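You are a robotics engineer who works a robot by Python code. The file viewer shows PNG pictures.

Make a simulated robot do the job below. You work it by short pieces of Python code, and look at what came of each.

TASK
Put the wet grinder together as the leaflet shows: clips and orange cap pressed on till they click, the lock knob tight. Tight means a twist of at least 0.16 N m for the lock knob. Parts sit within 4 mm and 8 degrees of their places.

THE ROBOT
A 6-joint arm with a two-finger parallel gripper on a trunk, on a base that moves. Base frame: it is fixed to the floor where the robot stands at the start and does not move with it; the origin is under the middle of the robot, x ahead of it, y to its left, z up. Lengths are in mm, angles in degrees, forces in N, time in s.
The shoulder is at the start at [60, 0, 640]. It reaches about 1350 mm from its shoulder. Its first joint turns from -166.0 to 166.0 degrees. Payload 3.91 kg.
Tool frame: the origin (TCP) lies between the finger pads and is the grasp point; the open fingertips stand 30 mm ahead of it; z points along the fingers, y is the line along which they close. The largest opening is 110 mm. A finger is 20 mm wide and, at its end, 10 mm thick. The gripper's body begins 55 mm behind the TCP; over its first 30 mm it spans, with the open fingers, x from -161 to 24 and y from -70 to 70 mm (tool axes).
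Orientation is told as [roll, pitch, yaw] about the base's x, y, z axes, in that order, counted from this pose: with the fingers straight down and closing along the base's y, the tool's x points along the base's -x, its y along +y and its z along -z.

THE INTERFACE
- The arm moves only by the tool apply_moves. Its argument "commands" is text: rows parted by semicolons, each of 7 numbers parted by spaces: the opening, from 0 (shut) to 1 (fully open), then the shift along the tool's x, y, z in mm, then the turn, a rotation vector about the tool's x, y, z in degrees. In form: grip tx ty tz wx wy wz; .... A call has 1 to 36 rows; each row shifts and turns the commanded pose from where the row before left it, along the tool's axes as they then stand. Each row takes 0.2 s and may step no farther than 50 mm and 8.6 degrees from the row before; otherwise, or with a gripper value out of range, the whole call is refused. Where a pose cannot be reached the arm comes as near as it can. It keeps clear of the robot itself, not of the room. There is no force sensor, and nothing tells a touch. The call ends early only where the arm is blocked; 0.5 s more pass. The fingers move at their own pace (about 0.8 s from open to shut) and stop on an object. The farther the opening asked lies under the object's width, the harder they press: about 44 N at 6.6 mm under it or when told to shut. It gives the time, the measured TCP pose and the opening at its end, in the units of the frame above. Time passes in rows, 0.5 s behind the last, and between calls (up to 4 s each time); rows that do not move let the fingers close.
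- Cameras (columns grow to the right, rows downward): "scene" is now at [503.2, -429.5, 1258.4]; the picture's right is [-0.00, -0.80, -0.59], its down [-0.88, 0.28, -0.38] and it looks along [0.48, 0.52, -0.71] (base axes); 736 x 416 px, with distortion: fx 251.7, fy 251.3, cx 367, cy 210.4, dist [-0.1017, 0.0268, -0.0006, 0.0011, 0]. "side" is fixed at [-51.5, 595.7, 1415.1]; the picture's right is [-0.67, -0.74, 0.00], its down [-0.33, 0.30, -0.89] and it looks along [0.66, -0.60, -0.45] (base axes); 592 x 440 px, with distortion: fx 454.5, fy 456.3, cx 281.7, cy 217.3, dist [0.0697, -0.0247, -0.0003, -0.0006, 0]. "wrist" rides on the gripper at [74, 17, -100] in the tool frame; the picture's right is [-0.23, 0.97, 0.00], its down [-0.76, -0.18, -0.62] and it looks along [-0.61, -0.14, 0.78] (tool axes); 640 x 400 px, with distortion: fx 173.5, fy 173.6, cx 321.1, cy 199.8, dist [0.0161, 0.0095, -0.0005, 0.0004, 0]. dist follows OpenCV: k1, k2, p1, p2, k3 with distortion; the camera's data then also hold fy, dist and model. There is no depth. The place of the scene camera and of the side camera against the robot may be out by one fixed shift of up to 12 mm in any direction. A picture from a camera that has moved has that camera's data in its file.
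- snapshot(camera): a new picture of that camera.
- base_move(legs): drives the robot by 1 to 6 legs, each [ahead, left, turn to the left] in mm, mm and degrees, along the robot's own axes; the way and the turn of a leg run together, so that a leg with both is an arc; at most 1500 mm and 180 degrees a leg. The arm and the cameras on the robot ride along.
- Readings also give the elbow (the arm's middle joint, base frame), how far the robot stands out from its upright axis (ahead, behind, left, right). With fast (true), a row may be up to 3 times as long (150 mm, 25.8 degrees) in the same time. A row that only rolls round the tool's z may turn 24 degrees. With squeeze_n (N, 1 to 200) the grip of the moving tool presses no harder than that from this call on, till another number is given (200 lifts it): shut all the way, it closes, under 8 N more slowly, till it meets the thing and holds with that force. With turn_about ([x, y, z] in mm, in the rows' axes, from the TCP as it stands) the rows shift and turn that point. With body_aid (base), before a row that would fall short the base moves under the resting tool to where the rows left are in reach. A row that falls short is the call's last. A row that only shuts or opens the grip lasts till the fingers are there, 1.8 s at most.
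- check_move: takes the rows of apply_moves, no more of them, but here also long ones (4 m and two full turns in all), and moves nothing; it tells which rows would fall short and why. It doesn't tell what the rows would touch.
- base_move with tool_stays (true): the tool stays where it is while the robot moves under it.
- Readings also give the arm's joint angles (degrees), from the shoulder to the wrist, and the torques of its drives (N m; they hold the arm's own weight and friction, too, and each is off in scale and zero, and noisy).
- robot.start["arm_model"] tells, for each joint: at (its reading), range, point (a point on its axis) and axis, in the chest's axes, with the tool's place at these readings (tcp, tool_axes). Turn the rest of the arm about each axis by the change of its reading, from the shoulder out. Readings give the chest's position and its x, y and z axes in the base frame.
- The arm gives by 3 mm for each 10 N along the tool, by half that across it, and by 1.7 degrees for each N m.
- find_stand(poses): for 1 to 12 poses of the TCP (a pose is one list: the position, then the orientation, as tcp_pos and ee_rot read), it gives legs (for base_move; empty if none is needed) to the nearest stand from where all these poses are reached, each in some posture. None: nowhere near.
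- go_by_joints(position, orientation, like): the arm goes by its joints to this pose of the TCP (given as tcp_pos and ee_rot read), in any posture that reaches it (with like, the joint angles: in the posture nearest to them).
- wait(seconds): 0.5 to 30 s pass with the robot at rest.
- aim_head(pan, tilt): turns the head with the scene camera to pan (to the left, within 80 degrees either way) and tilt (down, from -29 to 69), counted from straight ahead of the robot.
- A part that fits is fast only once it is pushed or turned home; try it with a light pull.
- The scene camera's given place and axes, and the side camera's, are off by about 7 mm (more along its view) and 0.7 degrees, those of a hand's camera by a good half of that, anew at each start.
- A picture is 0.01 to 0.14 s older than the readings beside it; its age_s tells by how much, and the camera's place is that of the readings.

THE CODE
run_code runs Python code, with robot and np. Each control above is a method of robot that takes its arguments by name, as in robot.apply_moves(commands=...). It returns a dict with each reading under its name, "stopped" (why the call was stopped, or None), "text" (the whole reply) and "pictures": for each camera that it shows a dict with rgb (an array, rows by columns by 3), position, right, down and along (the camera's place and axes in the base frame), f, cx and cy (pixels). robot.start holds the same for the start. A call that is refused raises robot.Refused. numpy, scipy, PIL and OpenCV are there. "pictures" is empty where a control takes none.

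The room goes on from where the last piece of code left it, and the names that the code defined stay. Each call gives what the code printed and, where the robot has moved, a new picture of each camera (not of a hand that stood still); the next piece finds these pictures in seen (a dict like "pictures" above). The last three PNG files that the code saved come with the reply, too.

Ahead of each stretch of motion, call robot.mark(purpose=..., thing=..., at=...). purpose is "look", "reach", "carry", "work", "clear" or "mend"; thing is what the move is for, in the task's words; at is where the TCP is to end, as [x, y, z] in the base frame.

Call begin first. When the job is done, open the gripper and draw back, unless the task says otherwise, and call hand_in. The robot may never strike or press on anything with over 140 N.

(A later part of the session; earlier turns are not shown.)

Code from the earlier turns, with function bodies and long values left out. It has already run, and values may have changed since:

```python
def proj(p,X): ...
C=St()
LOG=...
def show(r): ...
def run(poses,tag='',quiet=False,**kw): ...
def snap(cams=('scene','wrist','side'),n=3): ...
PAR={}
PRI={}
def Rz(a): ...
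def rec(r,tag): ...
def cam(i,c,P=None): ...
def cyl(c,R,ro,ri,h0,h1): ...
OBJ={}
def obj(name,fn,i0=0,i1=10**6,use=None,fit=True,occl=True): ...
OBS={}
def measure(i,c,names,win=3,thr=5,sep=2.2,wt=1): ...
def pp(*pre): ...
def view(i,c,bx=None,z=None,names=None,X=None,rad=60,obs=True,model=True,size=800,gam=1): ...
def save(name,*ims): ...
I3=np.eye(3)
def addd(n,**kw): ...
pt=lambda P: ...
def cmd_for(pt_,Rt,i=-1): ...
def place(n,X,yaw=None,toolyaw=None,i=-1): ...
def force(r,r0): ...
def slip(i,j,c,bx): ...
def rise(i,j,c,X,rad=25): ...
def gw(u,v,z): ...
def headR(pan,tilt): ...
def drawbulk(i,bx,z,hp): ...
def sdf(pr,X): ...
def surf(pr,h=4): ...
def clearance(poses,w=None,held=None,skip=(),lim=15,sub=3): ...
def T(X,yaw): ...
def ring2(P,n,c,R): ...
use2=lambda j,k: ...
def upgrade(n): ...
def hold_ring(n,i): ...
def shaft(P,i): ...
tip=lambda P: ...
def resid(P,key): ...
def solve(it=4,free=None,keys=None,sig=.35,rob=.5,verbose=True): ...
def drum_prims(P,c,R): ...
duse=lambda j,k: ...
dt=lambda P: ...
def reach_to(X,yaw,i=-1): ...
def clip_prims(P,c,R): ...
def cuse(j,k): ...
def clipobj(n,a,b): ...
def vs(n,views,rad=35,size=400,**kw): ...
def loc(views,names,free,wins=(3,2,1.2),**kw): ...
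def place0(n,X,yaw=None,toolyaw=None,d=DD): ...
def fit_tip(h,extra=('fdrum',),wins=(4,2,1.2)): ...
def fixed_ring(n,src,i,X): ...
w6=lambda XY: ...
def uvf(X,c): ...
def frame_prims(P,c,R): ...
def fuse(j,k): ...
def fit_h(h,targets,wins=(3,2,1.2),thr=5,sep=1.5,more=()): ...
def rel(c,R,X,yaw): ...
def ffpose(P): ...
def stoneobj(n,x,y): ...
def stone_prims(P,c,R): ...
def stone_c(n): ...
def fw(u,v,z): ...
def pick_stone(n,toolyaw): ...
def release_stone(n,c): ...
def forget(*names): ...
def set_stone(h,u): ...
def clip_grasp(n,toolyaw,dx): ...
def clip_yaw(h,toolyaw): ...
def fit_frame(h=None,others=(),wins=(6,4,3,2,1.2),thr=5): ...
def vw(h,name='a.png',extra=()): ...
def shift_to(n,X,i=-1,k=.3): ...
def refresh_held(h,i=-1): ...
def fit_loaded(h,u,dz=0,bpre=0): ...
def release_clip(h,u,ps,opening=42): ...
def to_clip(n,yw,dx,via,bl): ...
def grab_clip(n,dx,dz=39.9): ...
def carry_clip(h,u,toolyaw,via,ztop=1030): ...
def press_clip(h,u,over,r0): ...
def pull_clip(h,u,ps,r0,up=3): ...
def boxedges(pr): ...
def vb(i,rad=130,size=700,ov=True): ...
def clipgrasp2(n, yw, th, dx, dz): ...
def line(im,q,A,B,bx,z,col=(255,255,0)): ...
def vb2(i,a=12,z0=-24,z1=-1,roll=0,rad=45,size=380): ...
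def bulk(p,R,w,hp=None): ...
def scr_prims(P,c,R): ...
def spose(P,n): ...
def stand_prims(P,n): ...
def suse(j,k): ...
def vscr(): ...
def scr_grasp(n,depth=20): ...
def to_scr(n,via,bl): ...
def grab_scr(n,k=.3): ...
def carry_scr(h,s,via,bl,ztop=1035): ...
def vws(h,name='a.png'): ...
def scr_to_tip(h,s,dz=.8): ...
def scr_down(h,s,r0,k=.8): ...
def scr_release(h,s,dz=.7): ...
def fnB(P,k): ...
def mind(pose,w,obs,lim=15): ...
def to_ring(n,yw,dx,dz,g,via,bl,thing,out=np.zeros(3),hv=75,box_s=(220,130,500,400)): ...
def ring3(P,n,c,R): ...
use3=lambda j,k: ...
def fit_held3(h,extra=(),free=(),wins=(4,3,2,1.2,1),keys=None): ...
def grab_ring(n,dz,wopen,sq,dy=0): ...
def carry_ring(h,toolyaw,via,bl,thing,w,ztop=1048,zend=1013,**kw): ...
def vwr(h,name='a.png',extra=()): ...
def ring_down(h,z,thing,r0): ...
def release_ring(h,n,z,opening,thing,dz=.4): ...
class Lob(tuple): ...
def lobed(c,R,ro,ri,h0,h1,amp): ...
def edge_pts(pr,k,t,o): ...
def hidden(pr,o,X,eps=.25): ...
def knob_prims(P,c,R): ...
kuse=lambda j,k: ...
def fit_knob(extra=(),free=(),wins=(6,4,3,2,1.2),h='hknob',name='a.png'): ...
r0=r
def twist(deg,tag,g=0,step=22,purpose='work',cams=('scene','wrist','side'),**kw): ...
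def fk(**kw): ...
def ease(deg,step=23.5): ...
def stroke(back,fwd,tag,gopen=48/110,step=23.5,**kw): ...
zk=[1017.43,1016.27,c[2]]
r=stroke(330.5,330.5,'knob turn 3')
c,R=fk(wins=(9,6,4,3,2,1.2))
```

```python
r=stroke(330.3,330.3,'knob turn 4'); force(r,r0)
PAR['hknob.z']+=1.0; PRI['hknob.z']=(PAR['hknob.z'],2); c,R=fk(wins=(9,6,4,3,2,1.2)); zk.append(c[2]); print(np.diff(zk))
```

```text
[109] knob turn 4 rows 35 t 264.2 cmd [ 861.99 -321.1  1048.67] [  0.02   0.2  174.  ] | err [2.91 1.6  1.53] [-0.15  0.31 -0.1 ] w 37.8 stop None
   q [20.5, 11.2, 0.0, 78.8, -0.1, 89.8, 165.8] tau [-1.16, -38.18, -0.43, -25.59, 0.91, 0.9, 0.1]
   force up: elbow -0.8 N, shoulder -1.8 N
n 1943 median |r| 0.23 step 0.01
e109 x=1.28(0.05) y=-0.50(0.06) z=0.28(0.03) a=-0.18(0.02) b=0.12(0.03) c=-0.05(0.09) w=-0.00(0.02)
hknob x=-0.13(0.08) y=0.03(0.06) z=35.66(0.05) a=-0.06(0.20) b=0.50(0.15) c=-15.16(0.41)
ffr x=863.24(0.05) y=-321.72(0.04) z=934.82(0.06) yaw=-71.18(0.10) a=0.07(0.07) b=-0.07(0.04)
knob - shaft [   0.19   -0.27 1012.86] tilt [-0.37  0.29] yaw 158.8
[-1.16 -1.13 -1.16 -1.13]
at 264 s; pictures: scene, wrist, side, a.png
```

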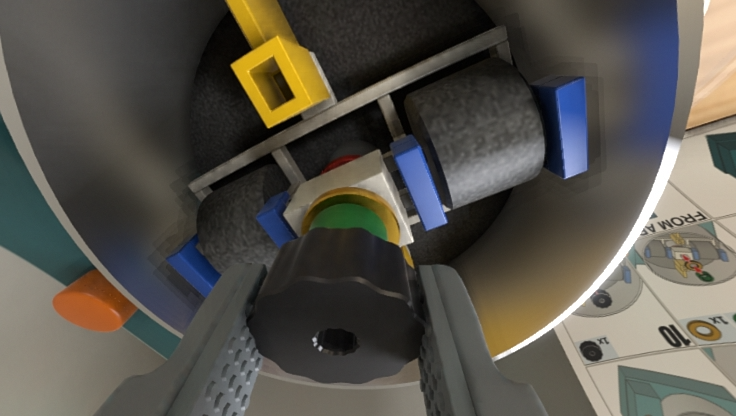

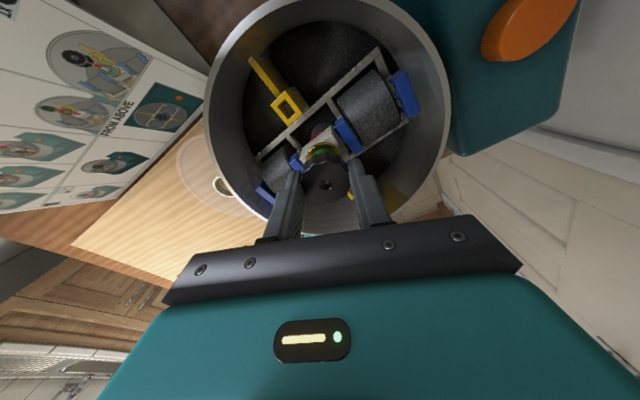

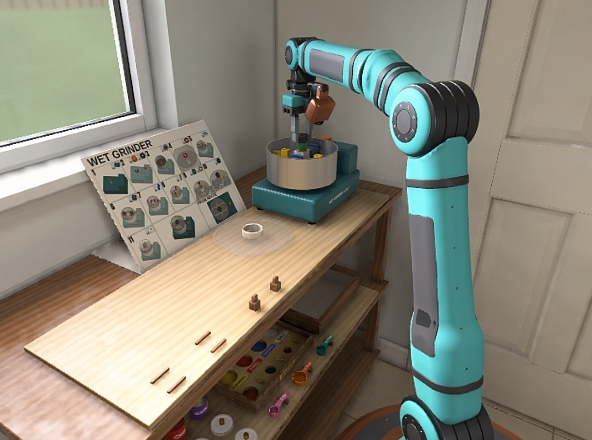

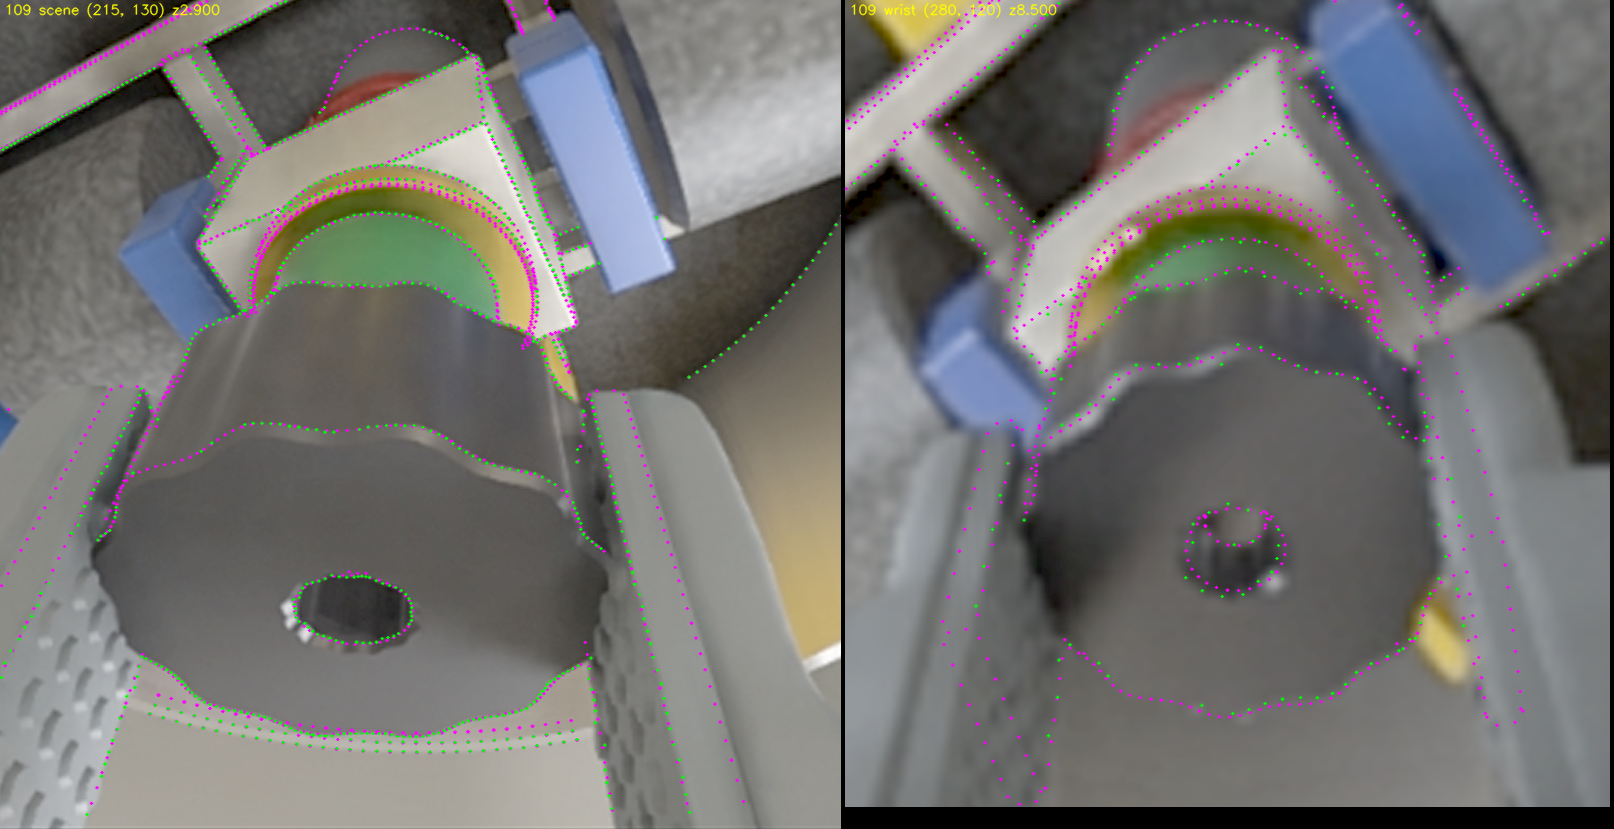

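```python
r=stroke(330,240,'knob turn 5a'); force(r,r0)
PAR['hknob.z']+=.8; PRI['hknob.z']=(PAR['hknob.z'],2); c,R=fk(wins=(9,6,4,3,2,1.2)); zk.append(c[2]); print(np.diff(zk))
```

```text
[110] knob turn 5a rows 31 t 272.6 cmd [ 861.99 -321.1  1048.67] [  0.2   -0.02 -96.  ] | err [1.71 2.2  2.33] [0.16 0.38 0.3 ] w 38.7 stop None
   q [20.5, 11.2, 0.0, 78.7, 0.1, 89.9, 75.3] tau [2.86, -37.59, 0.29, -25.88, -0.02, 0.22, 0.5]
   force up: elbow -1.4 N, shoulder -0.9 N
n 1982 median |r| 0.24 step 0.06
e110 x=1.36(0.06) y=0.17(0.08) z=1.12(0.03) a=0.18(0.04) b=0.10(0.02) c=0.13(0.10) w=0.12(0.02)
hknob x=-1.19(0.07) y=0.09(0.06) z=37.26(0.05) a=0.12(0.21) b=0.61(0.17) c=-22.99(0.43)
ffr x=863.35(0.04) y=-322.04(0.06) z=934.72(0.07) yaw=-71.35(0.10) a=-0.03(0.06) b=0.31(0.06)
knob - shaft [   0.37   -0.55 1012.1 ] tilt [ 0.16 -0.8 ] yaw -118.9
[-1.16 -1.13 -1.16 -1.13 -0.76]
at 273 s; pictures: scene, wrist, side, a.png
```

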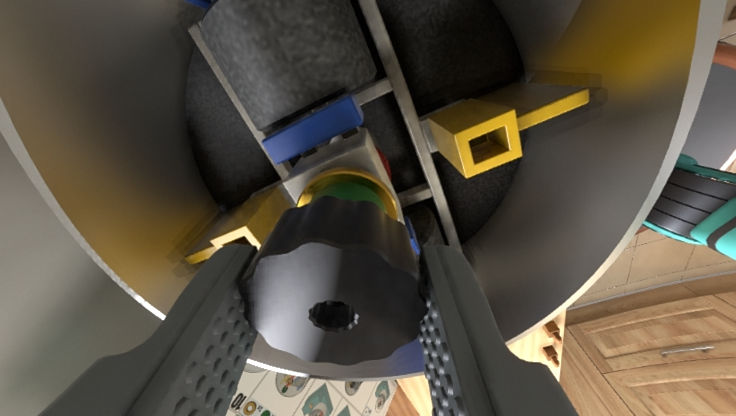

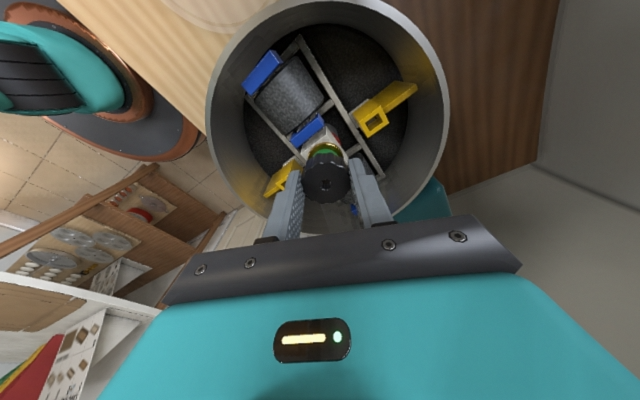

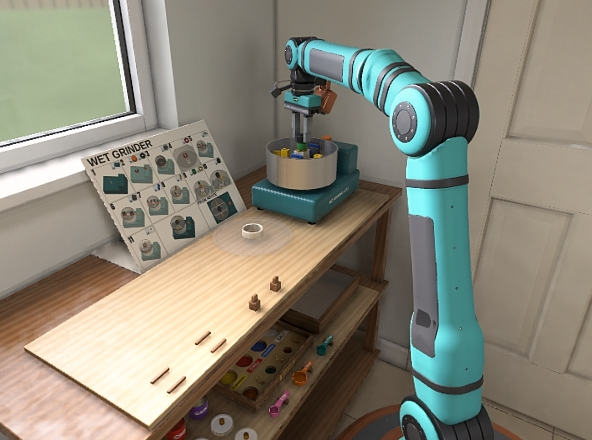

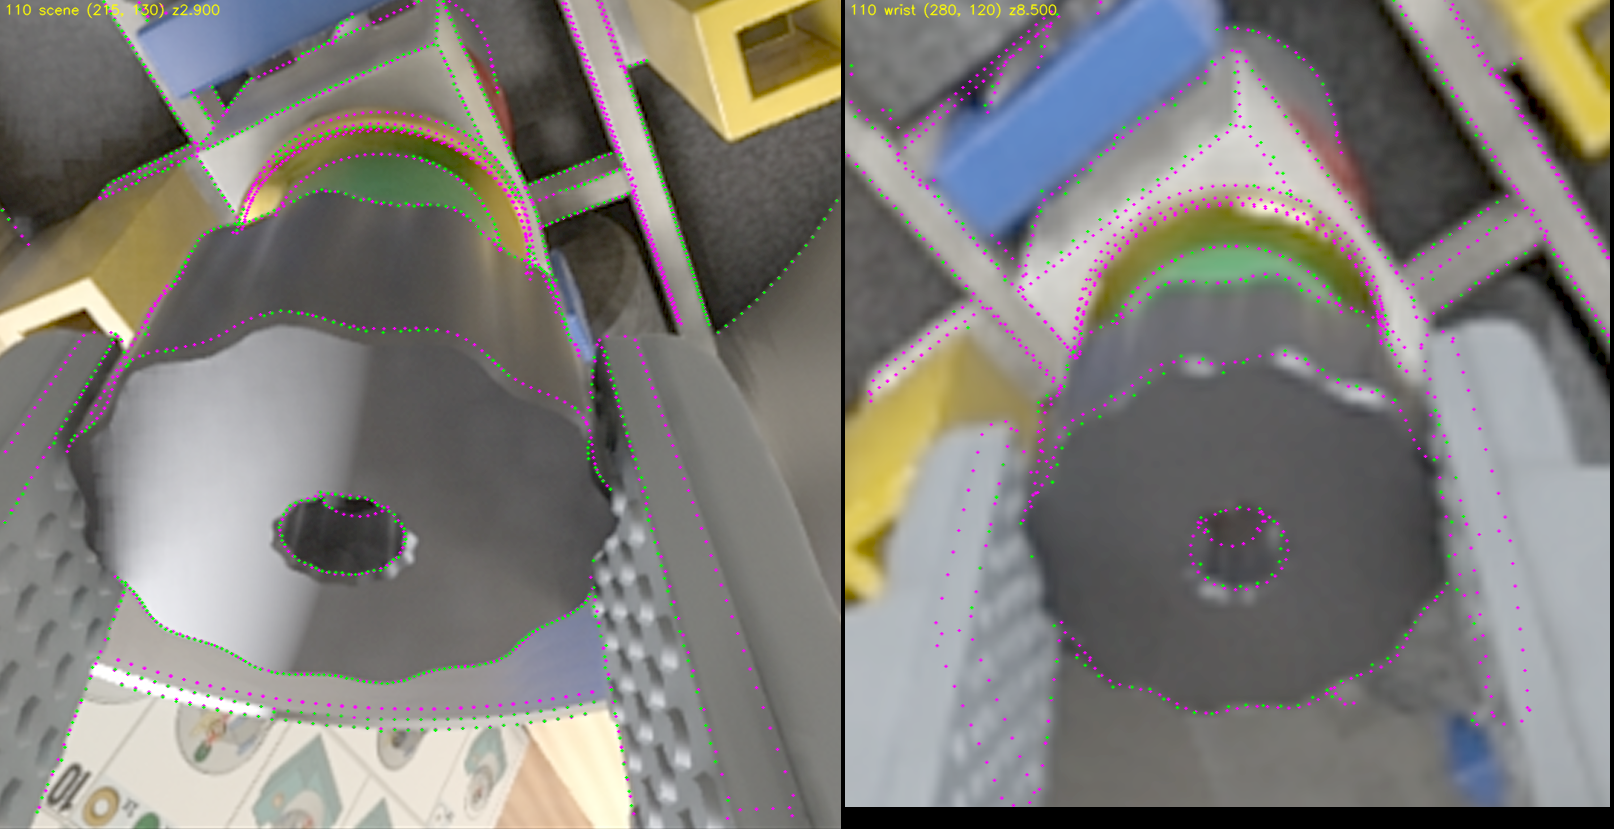

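```python
s=robot.snapshot(camera='side'); print([k for k in s.keys()]); print(s['text'][:600])
t7=np.array([L['r']['joint torques'][6] for L in LOG[2:110]]); print('free wrist torque: mean %.3f sd %.3f max %.2f'%(t7.mean(),t7.std(),t7.max()))
print([L['r']['joint torques'][6] for L in LOG[104:]])
```

```text
['stopped', 'text', 'taken', 'pictures']
taken
free wrist torque: mean 0.086 sd 0.075 max 0.31
[0.16, 0.17, 0.12, 0.24, -0.13, 0.1, 0.5]
at 273 s; pictures: none, as the robot has not moved
```

```python
r=twist(10,'knob snug',step=5); force(r,r0)
PAR['hknob.c']+=9; PRI['hknob.c']=(PAR['hknob.c'],6); c,R=fk(wins=(6,4,3,2,1.2)); zk.append(c[2]); print(np.diff(zk))
```

```text
[111] knob snug rows 2 t 273.7 cmd [ 861.99 -321.1  1048.67] [   0.2     0.01 -106.  ] | err [2.41 0.6  1.83] [ 0.26  0.23 -0.1 ] w 37.6 stop None
   q [20.6, 11.3, 0.0, 78.6, 0.2, 90.0, 85.5] tau [0.88, -36.65, -0.3, -25.83, 0.58, -0.04, 0.34]
   force up: elbow -1.3 N, shoulder 0.4 N
n 1950 median |r| 0.21 step 0.01
e111 x=0.90(0.06) y=-0.36(0.06) z=1.32(0.03) a=0.16(0.03) b=0.03(0.02) c=-0.08(0.10) w=-0.08(0.02)
hknob x=-0.15(0.08) y=0.10(0.06) z=37.40(0.05) a=-0.33(0.21) b=0.37(0.17) c=-13.16(0.41)
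ffr x=863.10(0.04) y=-321.72(0.05) z=934.68(0.06) yaw=-71.27(0.10) a=-0.16(0.06) b=-0.13(0.06)
knob - shaft [   0.06   -0.07 1012.16] tilt [-0.39 -0.43] yaw -119.2
[-1.16 -1.13 -1.16 -1.13 -0.76  0.07]
at 274 s; pictures: scene, wrist, side, a.png
```

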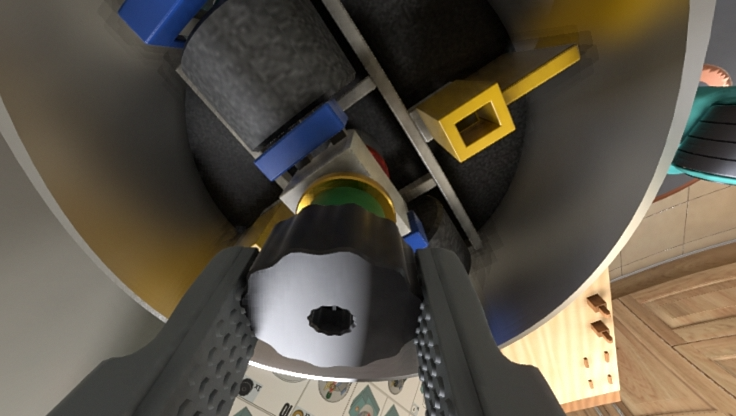

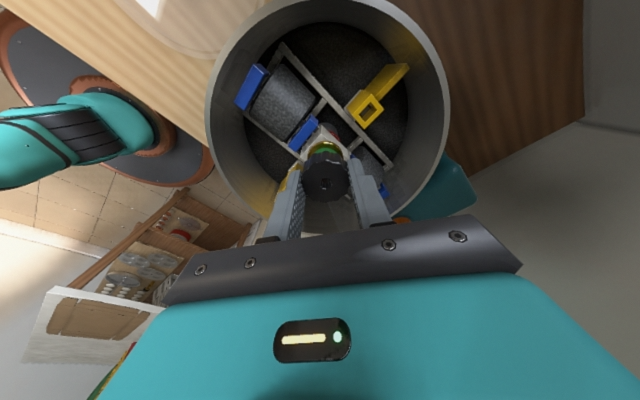

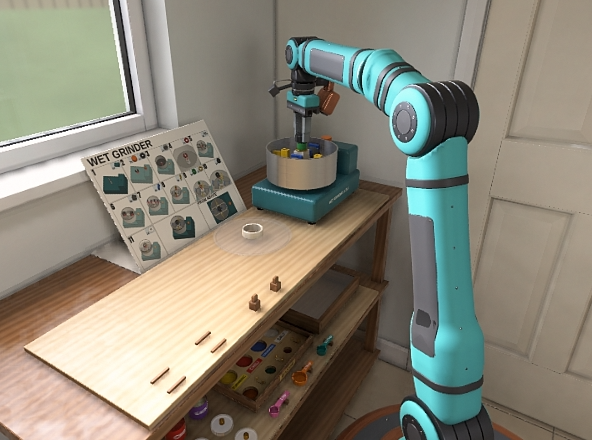

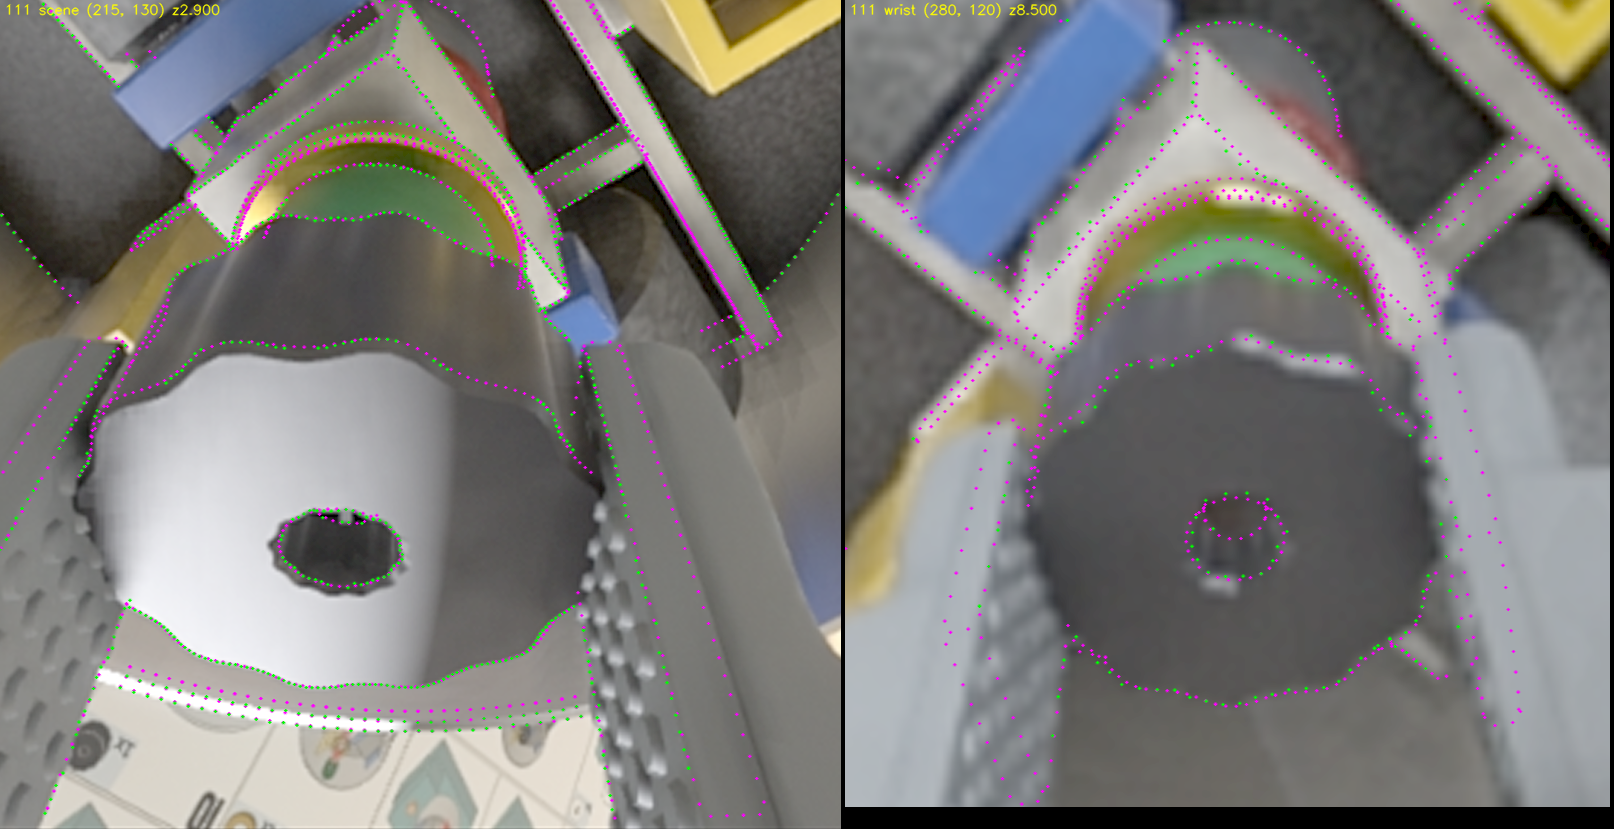

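```python
W=[robot.wait(seconds=.5) for _ in range(4)]
print([w['joint torques'][6] for w in W],[w['joint angles'][6] for w in W],[w['ee_rot'][2] for w in W],[w['gripper_width'] for w in W],W[-1]['time_s'])
```

```text
[0.22, 0.24, 0.36, 0.34] [85.5, 85.6, 85.6, 85.6] [-106.1, -106.1, -106.1, -106.1] [37.6, 37.6, 37.6, 37.6] 275.8
at 276 s; pictures: scene, wrist, side
```

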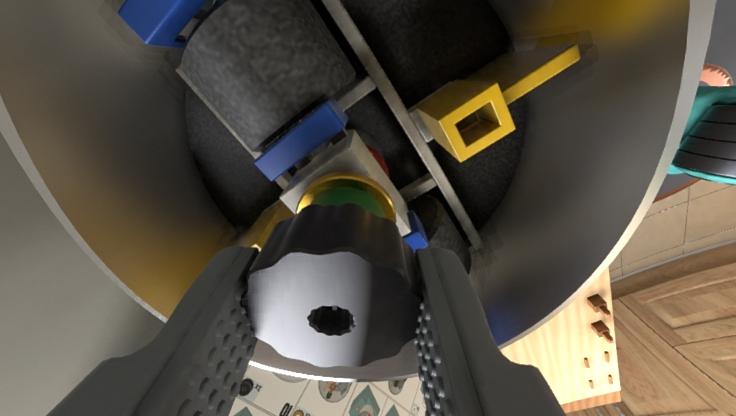

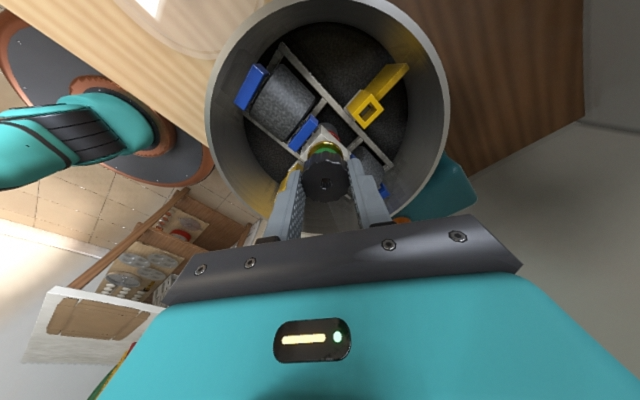

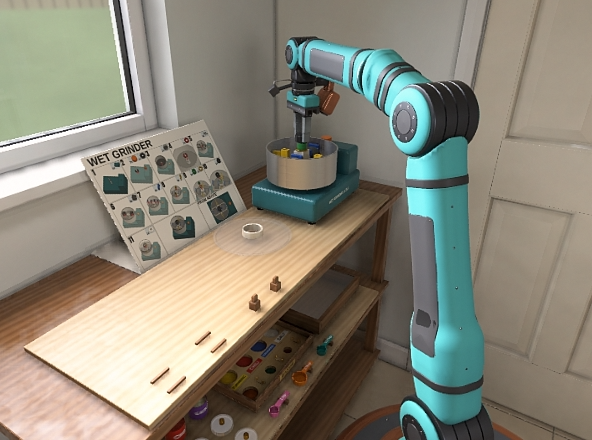

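```python
robot.mark(purpose='work',thing='lock knob',at=[round(float(x),1) for x in C.p])
r=robot.apply_moves(commands='0 0 0 0 0 0 0; 0 0 0 0 0 0 2; 0 0 0 0 0 0 2; 0 0 0 0 0 0 2',squeeze_n=36); C.R=C.R@Rz(6); rec(r,'knob firm'); show(r); snap()
PAR['hknob.c']+=4; PRI['hknob.c']=(PAR['hknob.c'],6); c,R=fk(wins=(6,4,3,2,1.2)); zk.append(c[2]); print(np.diff(zk))
```

```text
t 277.0 cmd [ 861.99 -321.1  1048.67] [   0.19    0.03 -112.  ] | err [2.61 1.   1.73] [0.08 0.29 0.9 ] w 36.1 stop None
   q [20.5, 11.3, 0.0, 78.7, 0.0, 89.9, 90.7] tau [3.13, -34.38, 0.75, -23.93, -0.08, -0.25, 0.54]
n 1668 median |r| 0.24 step 0.04
e112 x=0.89(0.07) y=-0.11(0.07) z=1.25(0.03) a=-0.04(0.03) b=-0.10(0.03) c=0.51(0.10) w=0.09(0.02)
hknob x=-0.83(0.08) y=-0.08(0.07) z=36.96(0.06) a=-0.44(0.22) b=-1.18(0.13) c=-8.21(0.41)
ffr x=863.14(0.05) y=-321.78(0.05) z=934.63(0.07) yaw=-71.66(0.10) a=-0.00(0.07) b=-0.10(0.06)
knob - shaft [  -0.31   -0.52 1012.54] tilt [-0.08  1.3 ] yaw -119.7
[-1.16 -1.13 -1.16 -1.13 -0.76  0.07  0.38]
at 277 s; pictures: scene, wrist, side, a.png
```

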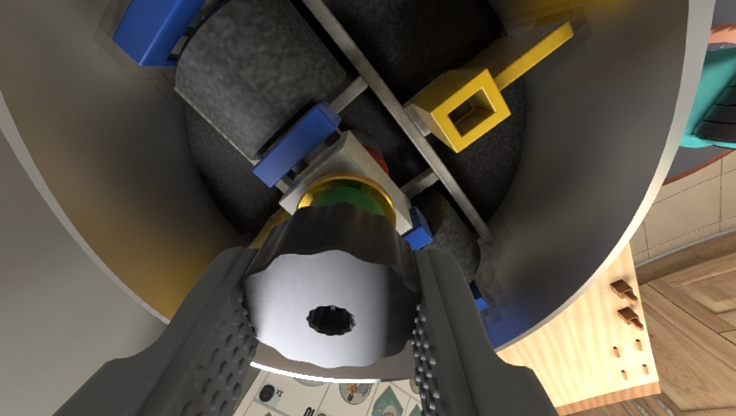

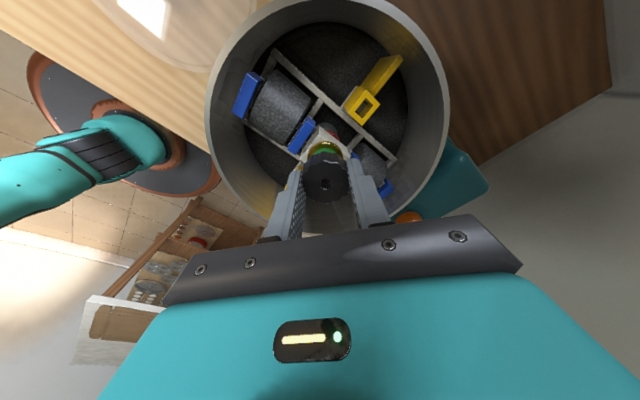

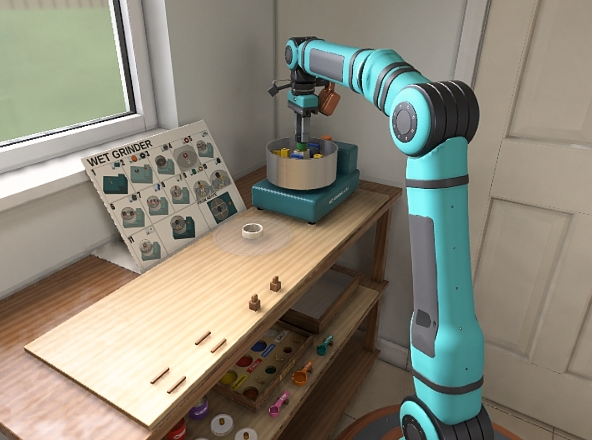

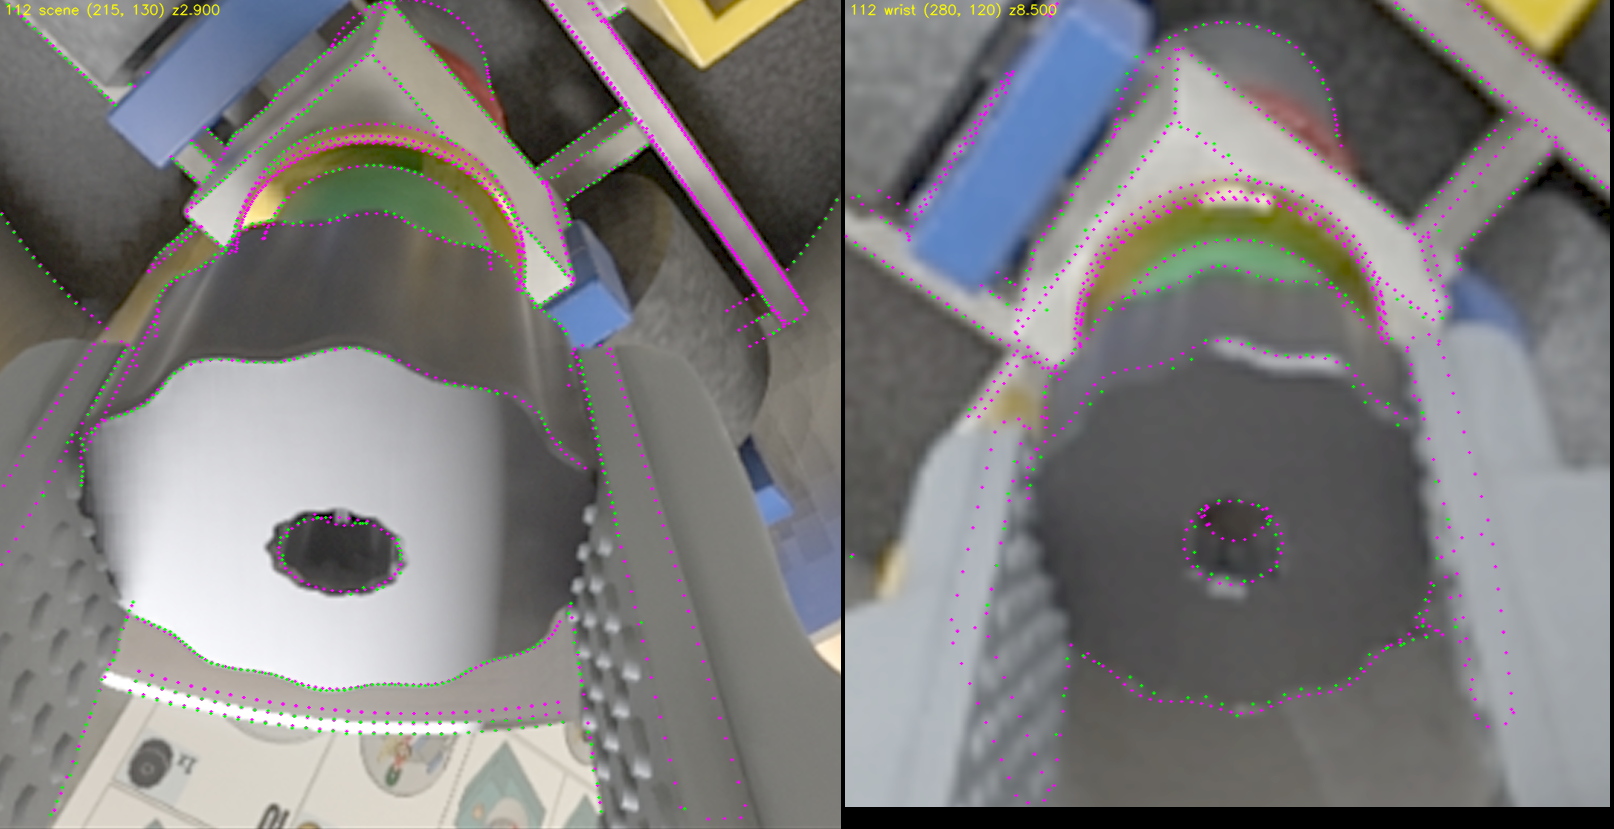

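```python
robot.mark(purpose='clear',thing='lock knob',at=[round(float(x),1) for x in C.p])
r=run([(C.p,C.R,54/110)],'knob released',squeeze_n=200); snap(); i=len(LOG)-1
PAR['hknob.c']=-7.5; PAR['hknob.b']=0; PAR['hknob.z']=37.3; PAR['hknob.x']=-.2; c,R=fk(wins=(6,4,3,2,1.2),name='c.png')
OBJ['hknob']['i1']=i-1; addd('fknob',x=(c[0],1),y=(c[1],1),z=(c[2],1),yaw=(np.degrees(np.arctan2(R[1,0],R[0,0])),2))
obj('fknob',lambda P,k:knob_prims(P,[P['fknob.x'],P['fknob.y'],P['fknob.z']],Rz(P['fknob.yaw'])),i0=i,use=kuse)
pp('lidr'); X=np.array([PAR['lidr.x'],PAR['lidr.y'],820]); L=[]
for i in range(len(LOG)):
    for cc in LOG[i]['pics']:
        q=cam(i,cc); d=(X-q['position'])@q['along']; uv=proj(q,X)[0]; H,W=q['rgb'].shape[:2]; dist=np.linalg.norm(X-q['position'])
        if cc!='side' and d>.35*dist and 0<uv[0]<W and 0<uv[1]<H and dist<330: L.append((round(dist),i,cc,tuple(uv.round(0).astype(int).tolist())))
print(sorted(L))
save('a.png',view(3,'scene',X=X,rad=135,size=1100,model=False,gam=1.5)); save('b.png',view(63,'scene',(280,0,736,280),z=2.6,model=False,gam=1.5))
```

```text
[113] knob released rows 1 t 277.9 cmd [ 861.99 -321.1  1048.67] [   0.19    0.03 -112.  ] | err [2.51 0.5  1.43] [ 0.08  0.29 -0.2 ] w 54.0 stop None
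   q [20.6, 11.3, 0.0, 78.7, 0.0, 89.9, 91.7] tau [1.94, -36.23, 0.91, -24.74, 0.33, 0.22, 0.04]
n 1807 median |r| 0.23 step 0.02
e113 x=1.08(0.06) y=-0.44(0.06) z=0.88(0.03) a=-0.04(0.03) b=0.04(0.02) c=-0.12(0.10) w=0.11(0.02)
hknob x=-0.15(0.09) y=-0.22(0.06) z=36.77(0.06) a=-0.83(0.21) b=-0.82(0.16) c=-6.82(0.39)
ffr x=863.16(0.05) y=-321.80(0.05) z=934.70(0.07) yaw=-71.17(0.10) a=-0.15(0.06) b=-0.18(0.06)
knob - shaft [  -0.09   -0.16 1012.35] tilt [-0.43  1.11] yaw -118.9
lidr x=804.33(0.19) y=-80.18(0.18) ro=28.78(0.10) ri=25.10(0.07) h=23.12(0.15)
[(211, 3, 'scene', (338, 20)), (218, 26, 'wrist', (594, 133)), (219, 25, 'wrist', (593, 132)), (249, 63, 'wrist', (282, 258)), (249, 64, 'wrist', (282, 258)), (254, 56, 'wrist', (184, 231)), (254, 57, 'wrist', (185, 230)), (283, 94, 'wrist', (435, 261)), (283, 95, 'wrist', (437, 262)), (291, 100, 'wrist', (281, 278)), (291, 101, 'wrist', (279, 280)), (321, 82, 'scene', (93, 186)), (322, 81, 'scene', (93, 186)), (326, 2, 'wrist', (344, 165)), (326, 3, 'wrist', (344, 165)), (329, 16, 'scene', (532, 299)), (329, 17, 'scene', (532, 299))]
at 278 s; pictures: scene, wrist, side, c.png, a.png, b.png
```

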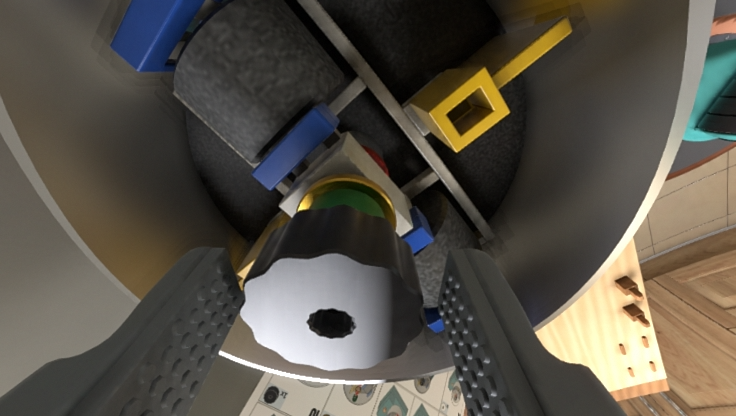

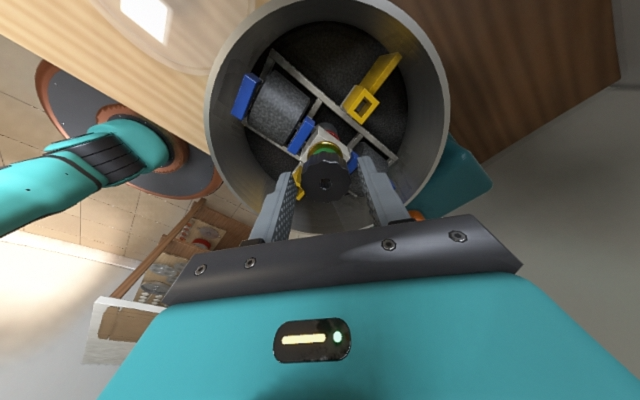

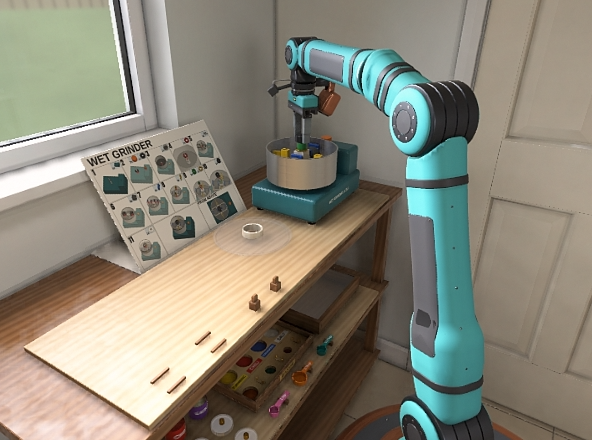

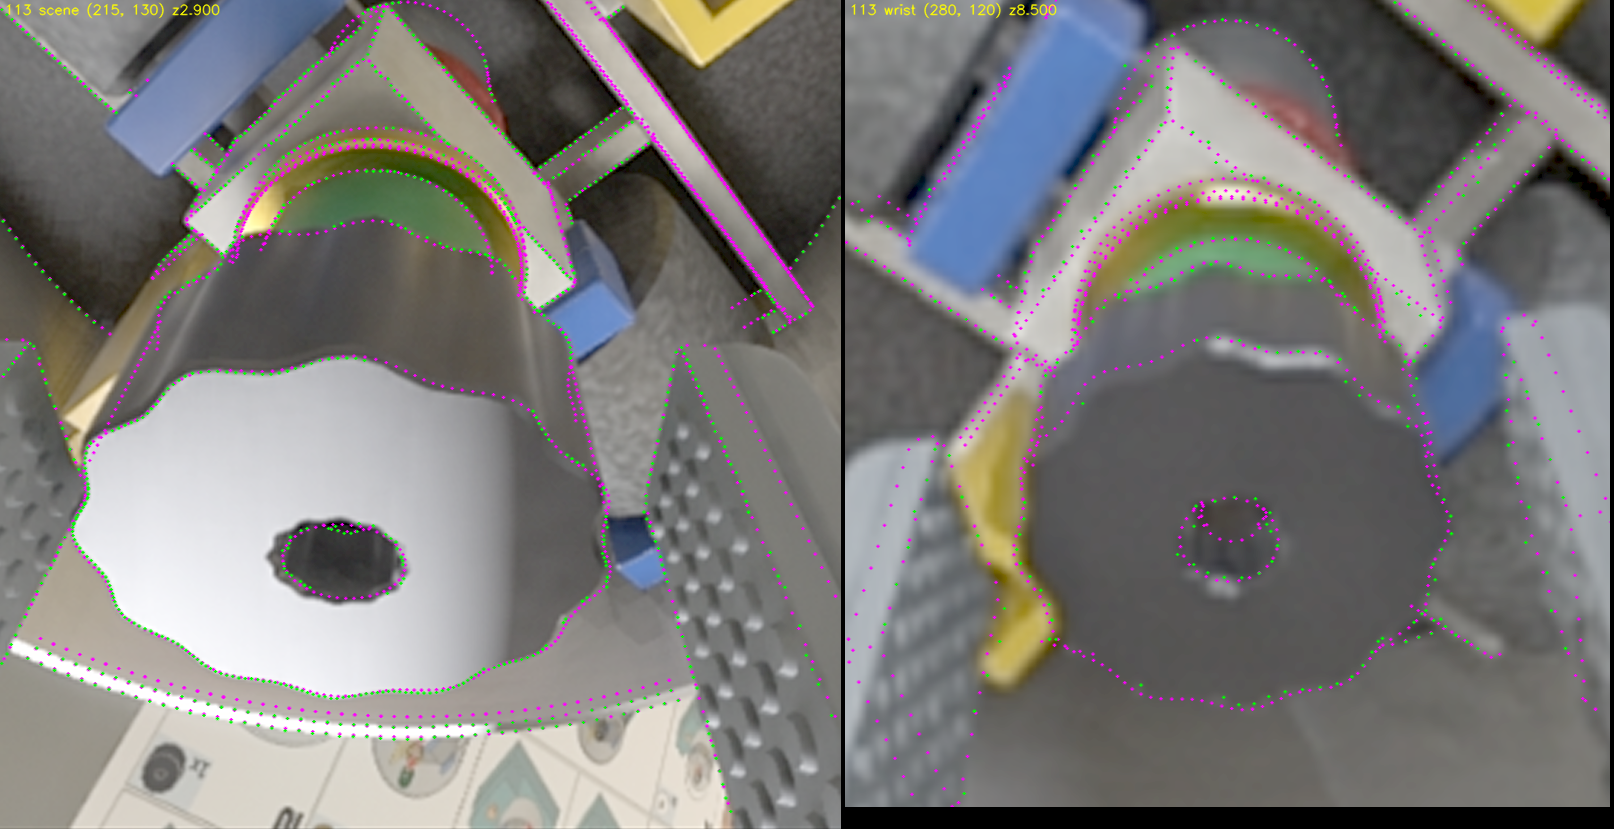

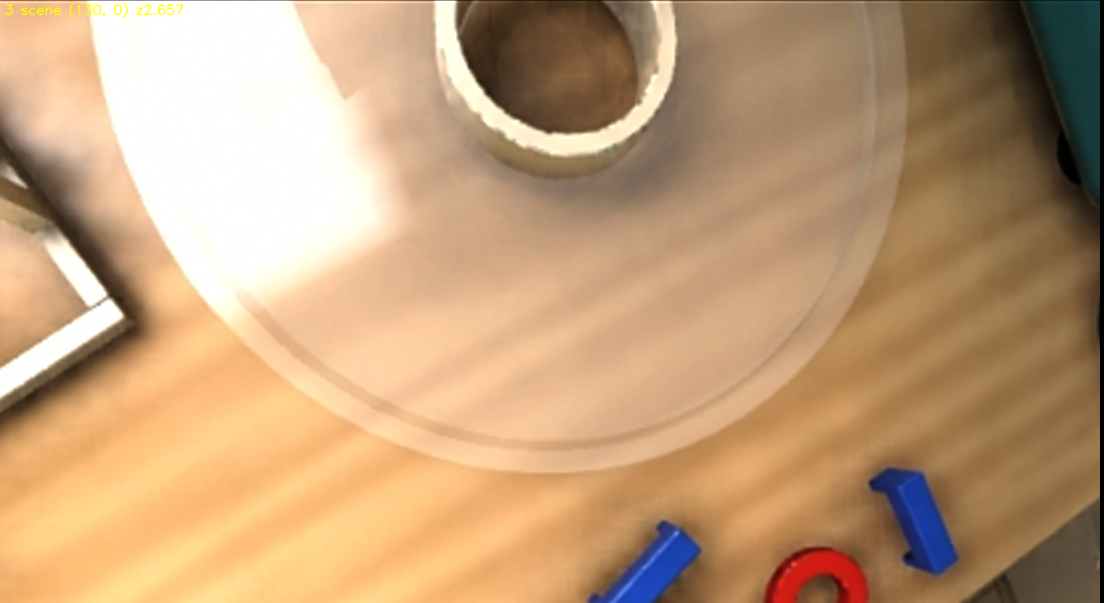

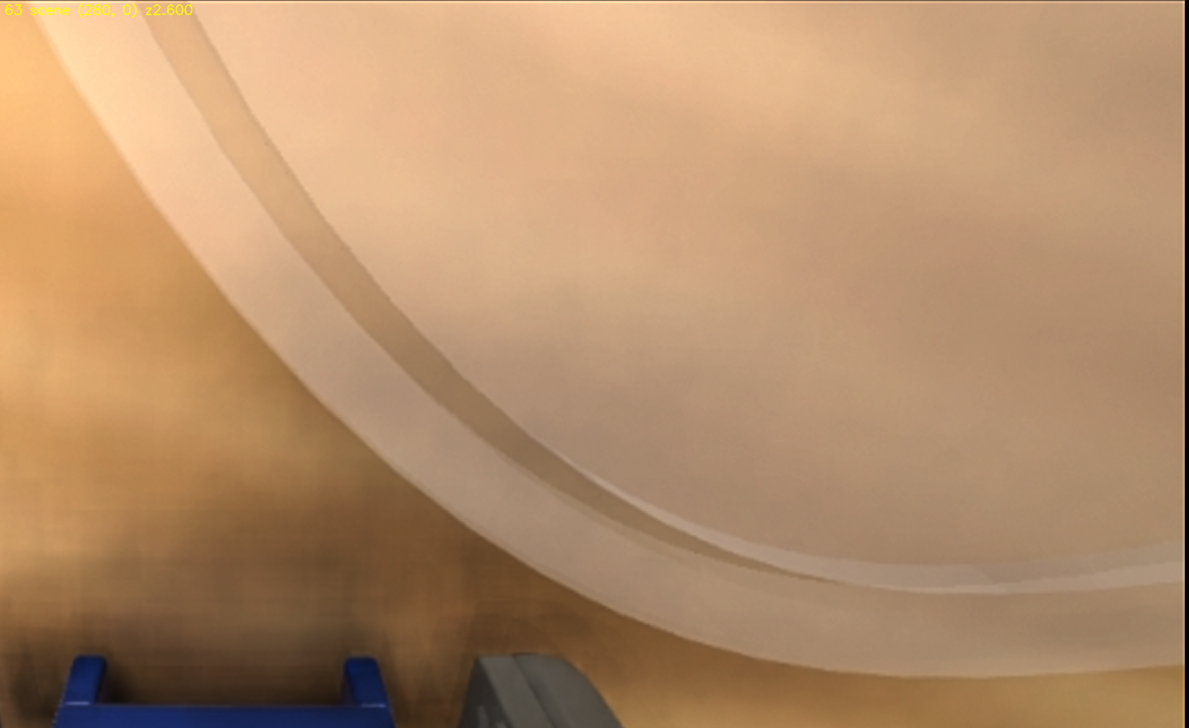

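```python
addd('D',R=(108,3),rl=(101,2),rli=(98,2),hl=(5,2),hd=(7.5,2),ro=(29,1),ri=(25,1),H=(23,1.5))
addd('lid',x=(804.3,1.5),y=(-80.2,1.5))
def lidpose(P): return np.array([P['lid.x'],P['lid.y'],P['board.z']]),I3
def collar(P,c,R): return [cyl(c,R,P['D.ro'],P['D.ri'],P['D.hd'],P['D.H'])]
def disc(P,c,R): return [cyl(c,R,P['D.R'],P['D.ro'],P['D.hl'],P['D.hd']),cyl(c,R,P['D.rl'],P['D.rli'],0,P['D.hl'])]
forget('lidr'); OBJ.pop('lidr')
obj('lid',lambda P,k:collar(P,*lidpose(P)),use=lambda j,k:k in(0,1,2,4,5))
obj('disc',lambda P,k:disc(P,*lidpose(P)),use=lambda j,k:(j==0 and k in(0,)) or (j==1 and k in(0,1,2,3)),occl=False)
VL=[(3,'scene'),(63,'scene'),(25,'wrist'),(94,'wrist'),(56,'wrist'),(82,'scene'),(79,'wrist'),(79,'scene'),(69,'side')]
for win in(4,3,2,1.2):
    for a,cc in VL: measure(a,cc,['lid'],win,wt=.3 if cc=='side' else 1,sep=1.2,thr=4)
    solve(3,free=lambda n:n.split('.')[0] in('D','lid'),keys=[k for k in OBS if k[2] in('lid',)],rob=max(.5,win/3),verbose=win<1.5)
pp('D','lid')
save('a.png',view(3,'scene',X=X,rad=135,size=1100,names=['lid','disc'],gam=1.5)); save('b.png',view(63,'scene',(280,0,736,280),z=2.6,names=['lid','disc'],gam=1.5))
save('c.png',view(25,'wrist',(440,0,640,260),z=3.2,names=['lid','disc']),view(69,'side',X=X,rad=125,size=800,names=['lid','disc']))
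```

```text
n 791 median |r| 0.29 step 0.02
D R=108.00(-1.00) rl=101.00(-1.00) rli=98.00(-1.00) hl=5.00(-1.00) hd=9.10(0.13) ro=28.63(0.05) ri=23.79(0.06) H=26.29(0.06)
lid x=801.64(0.06) y=-79.29(0.05)
at 278 s; pictures: a.png, b.png, c.png
```

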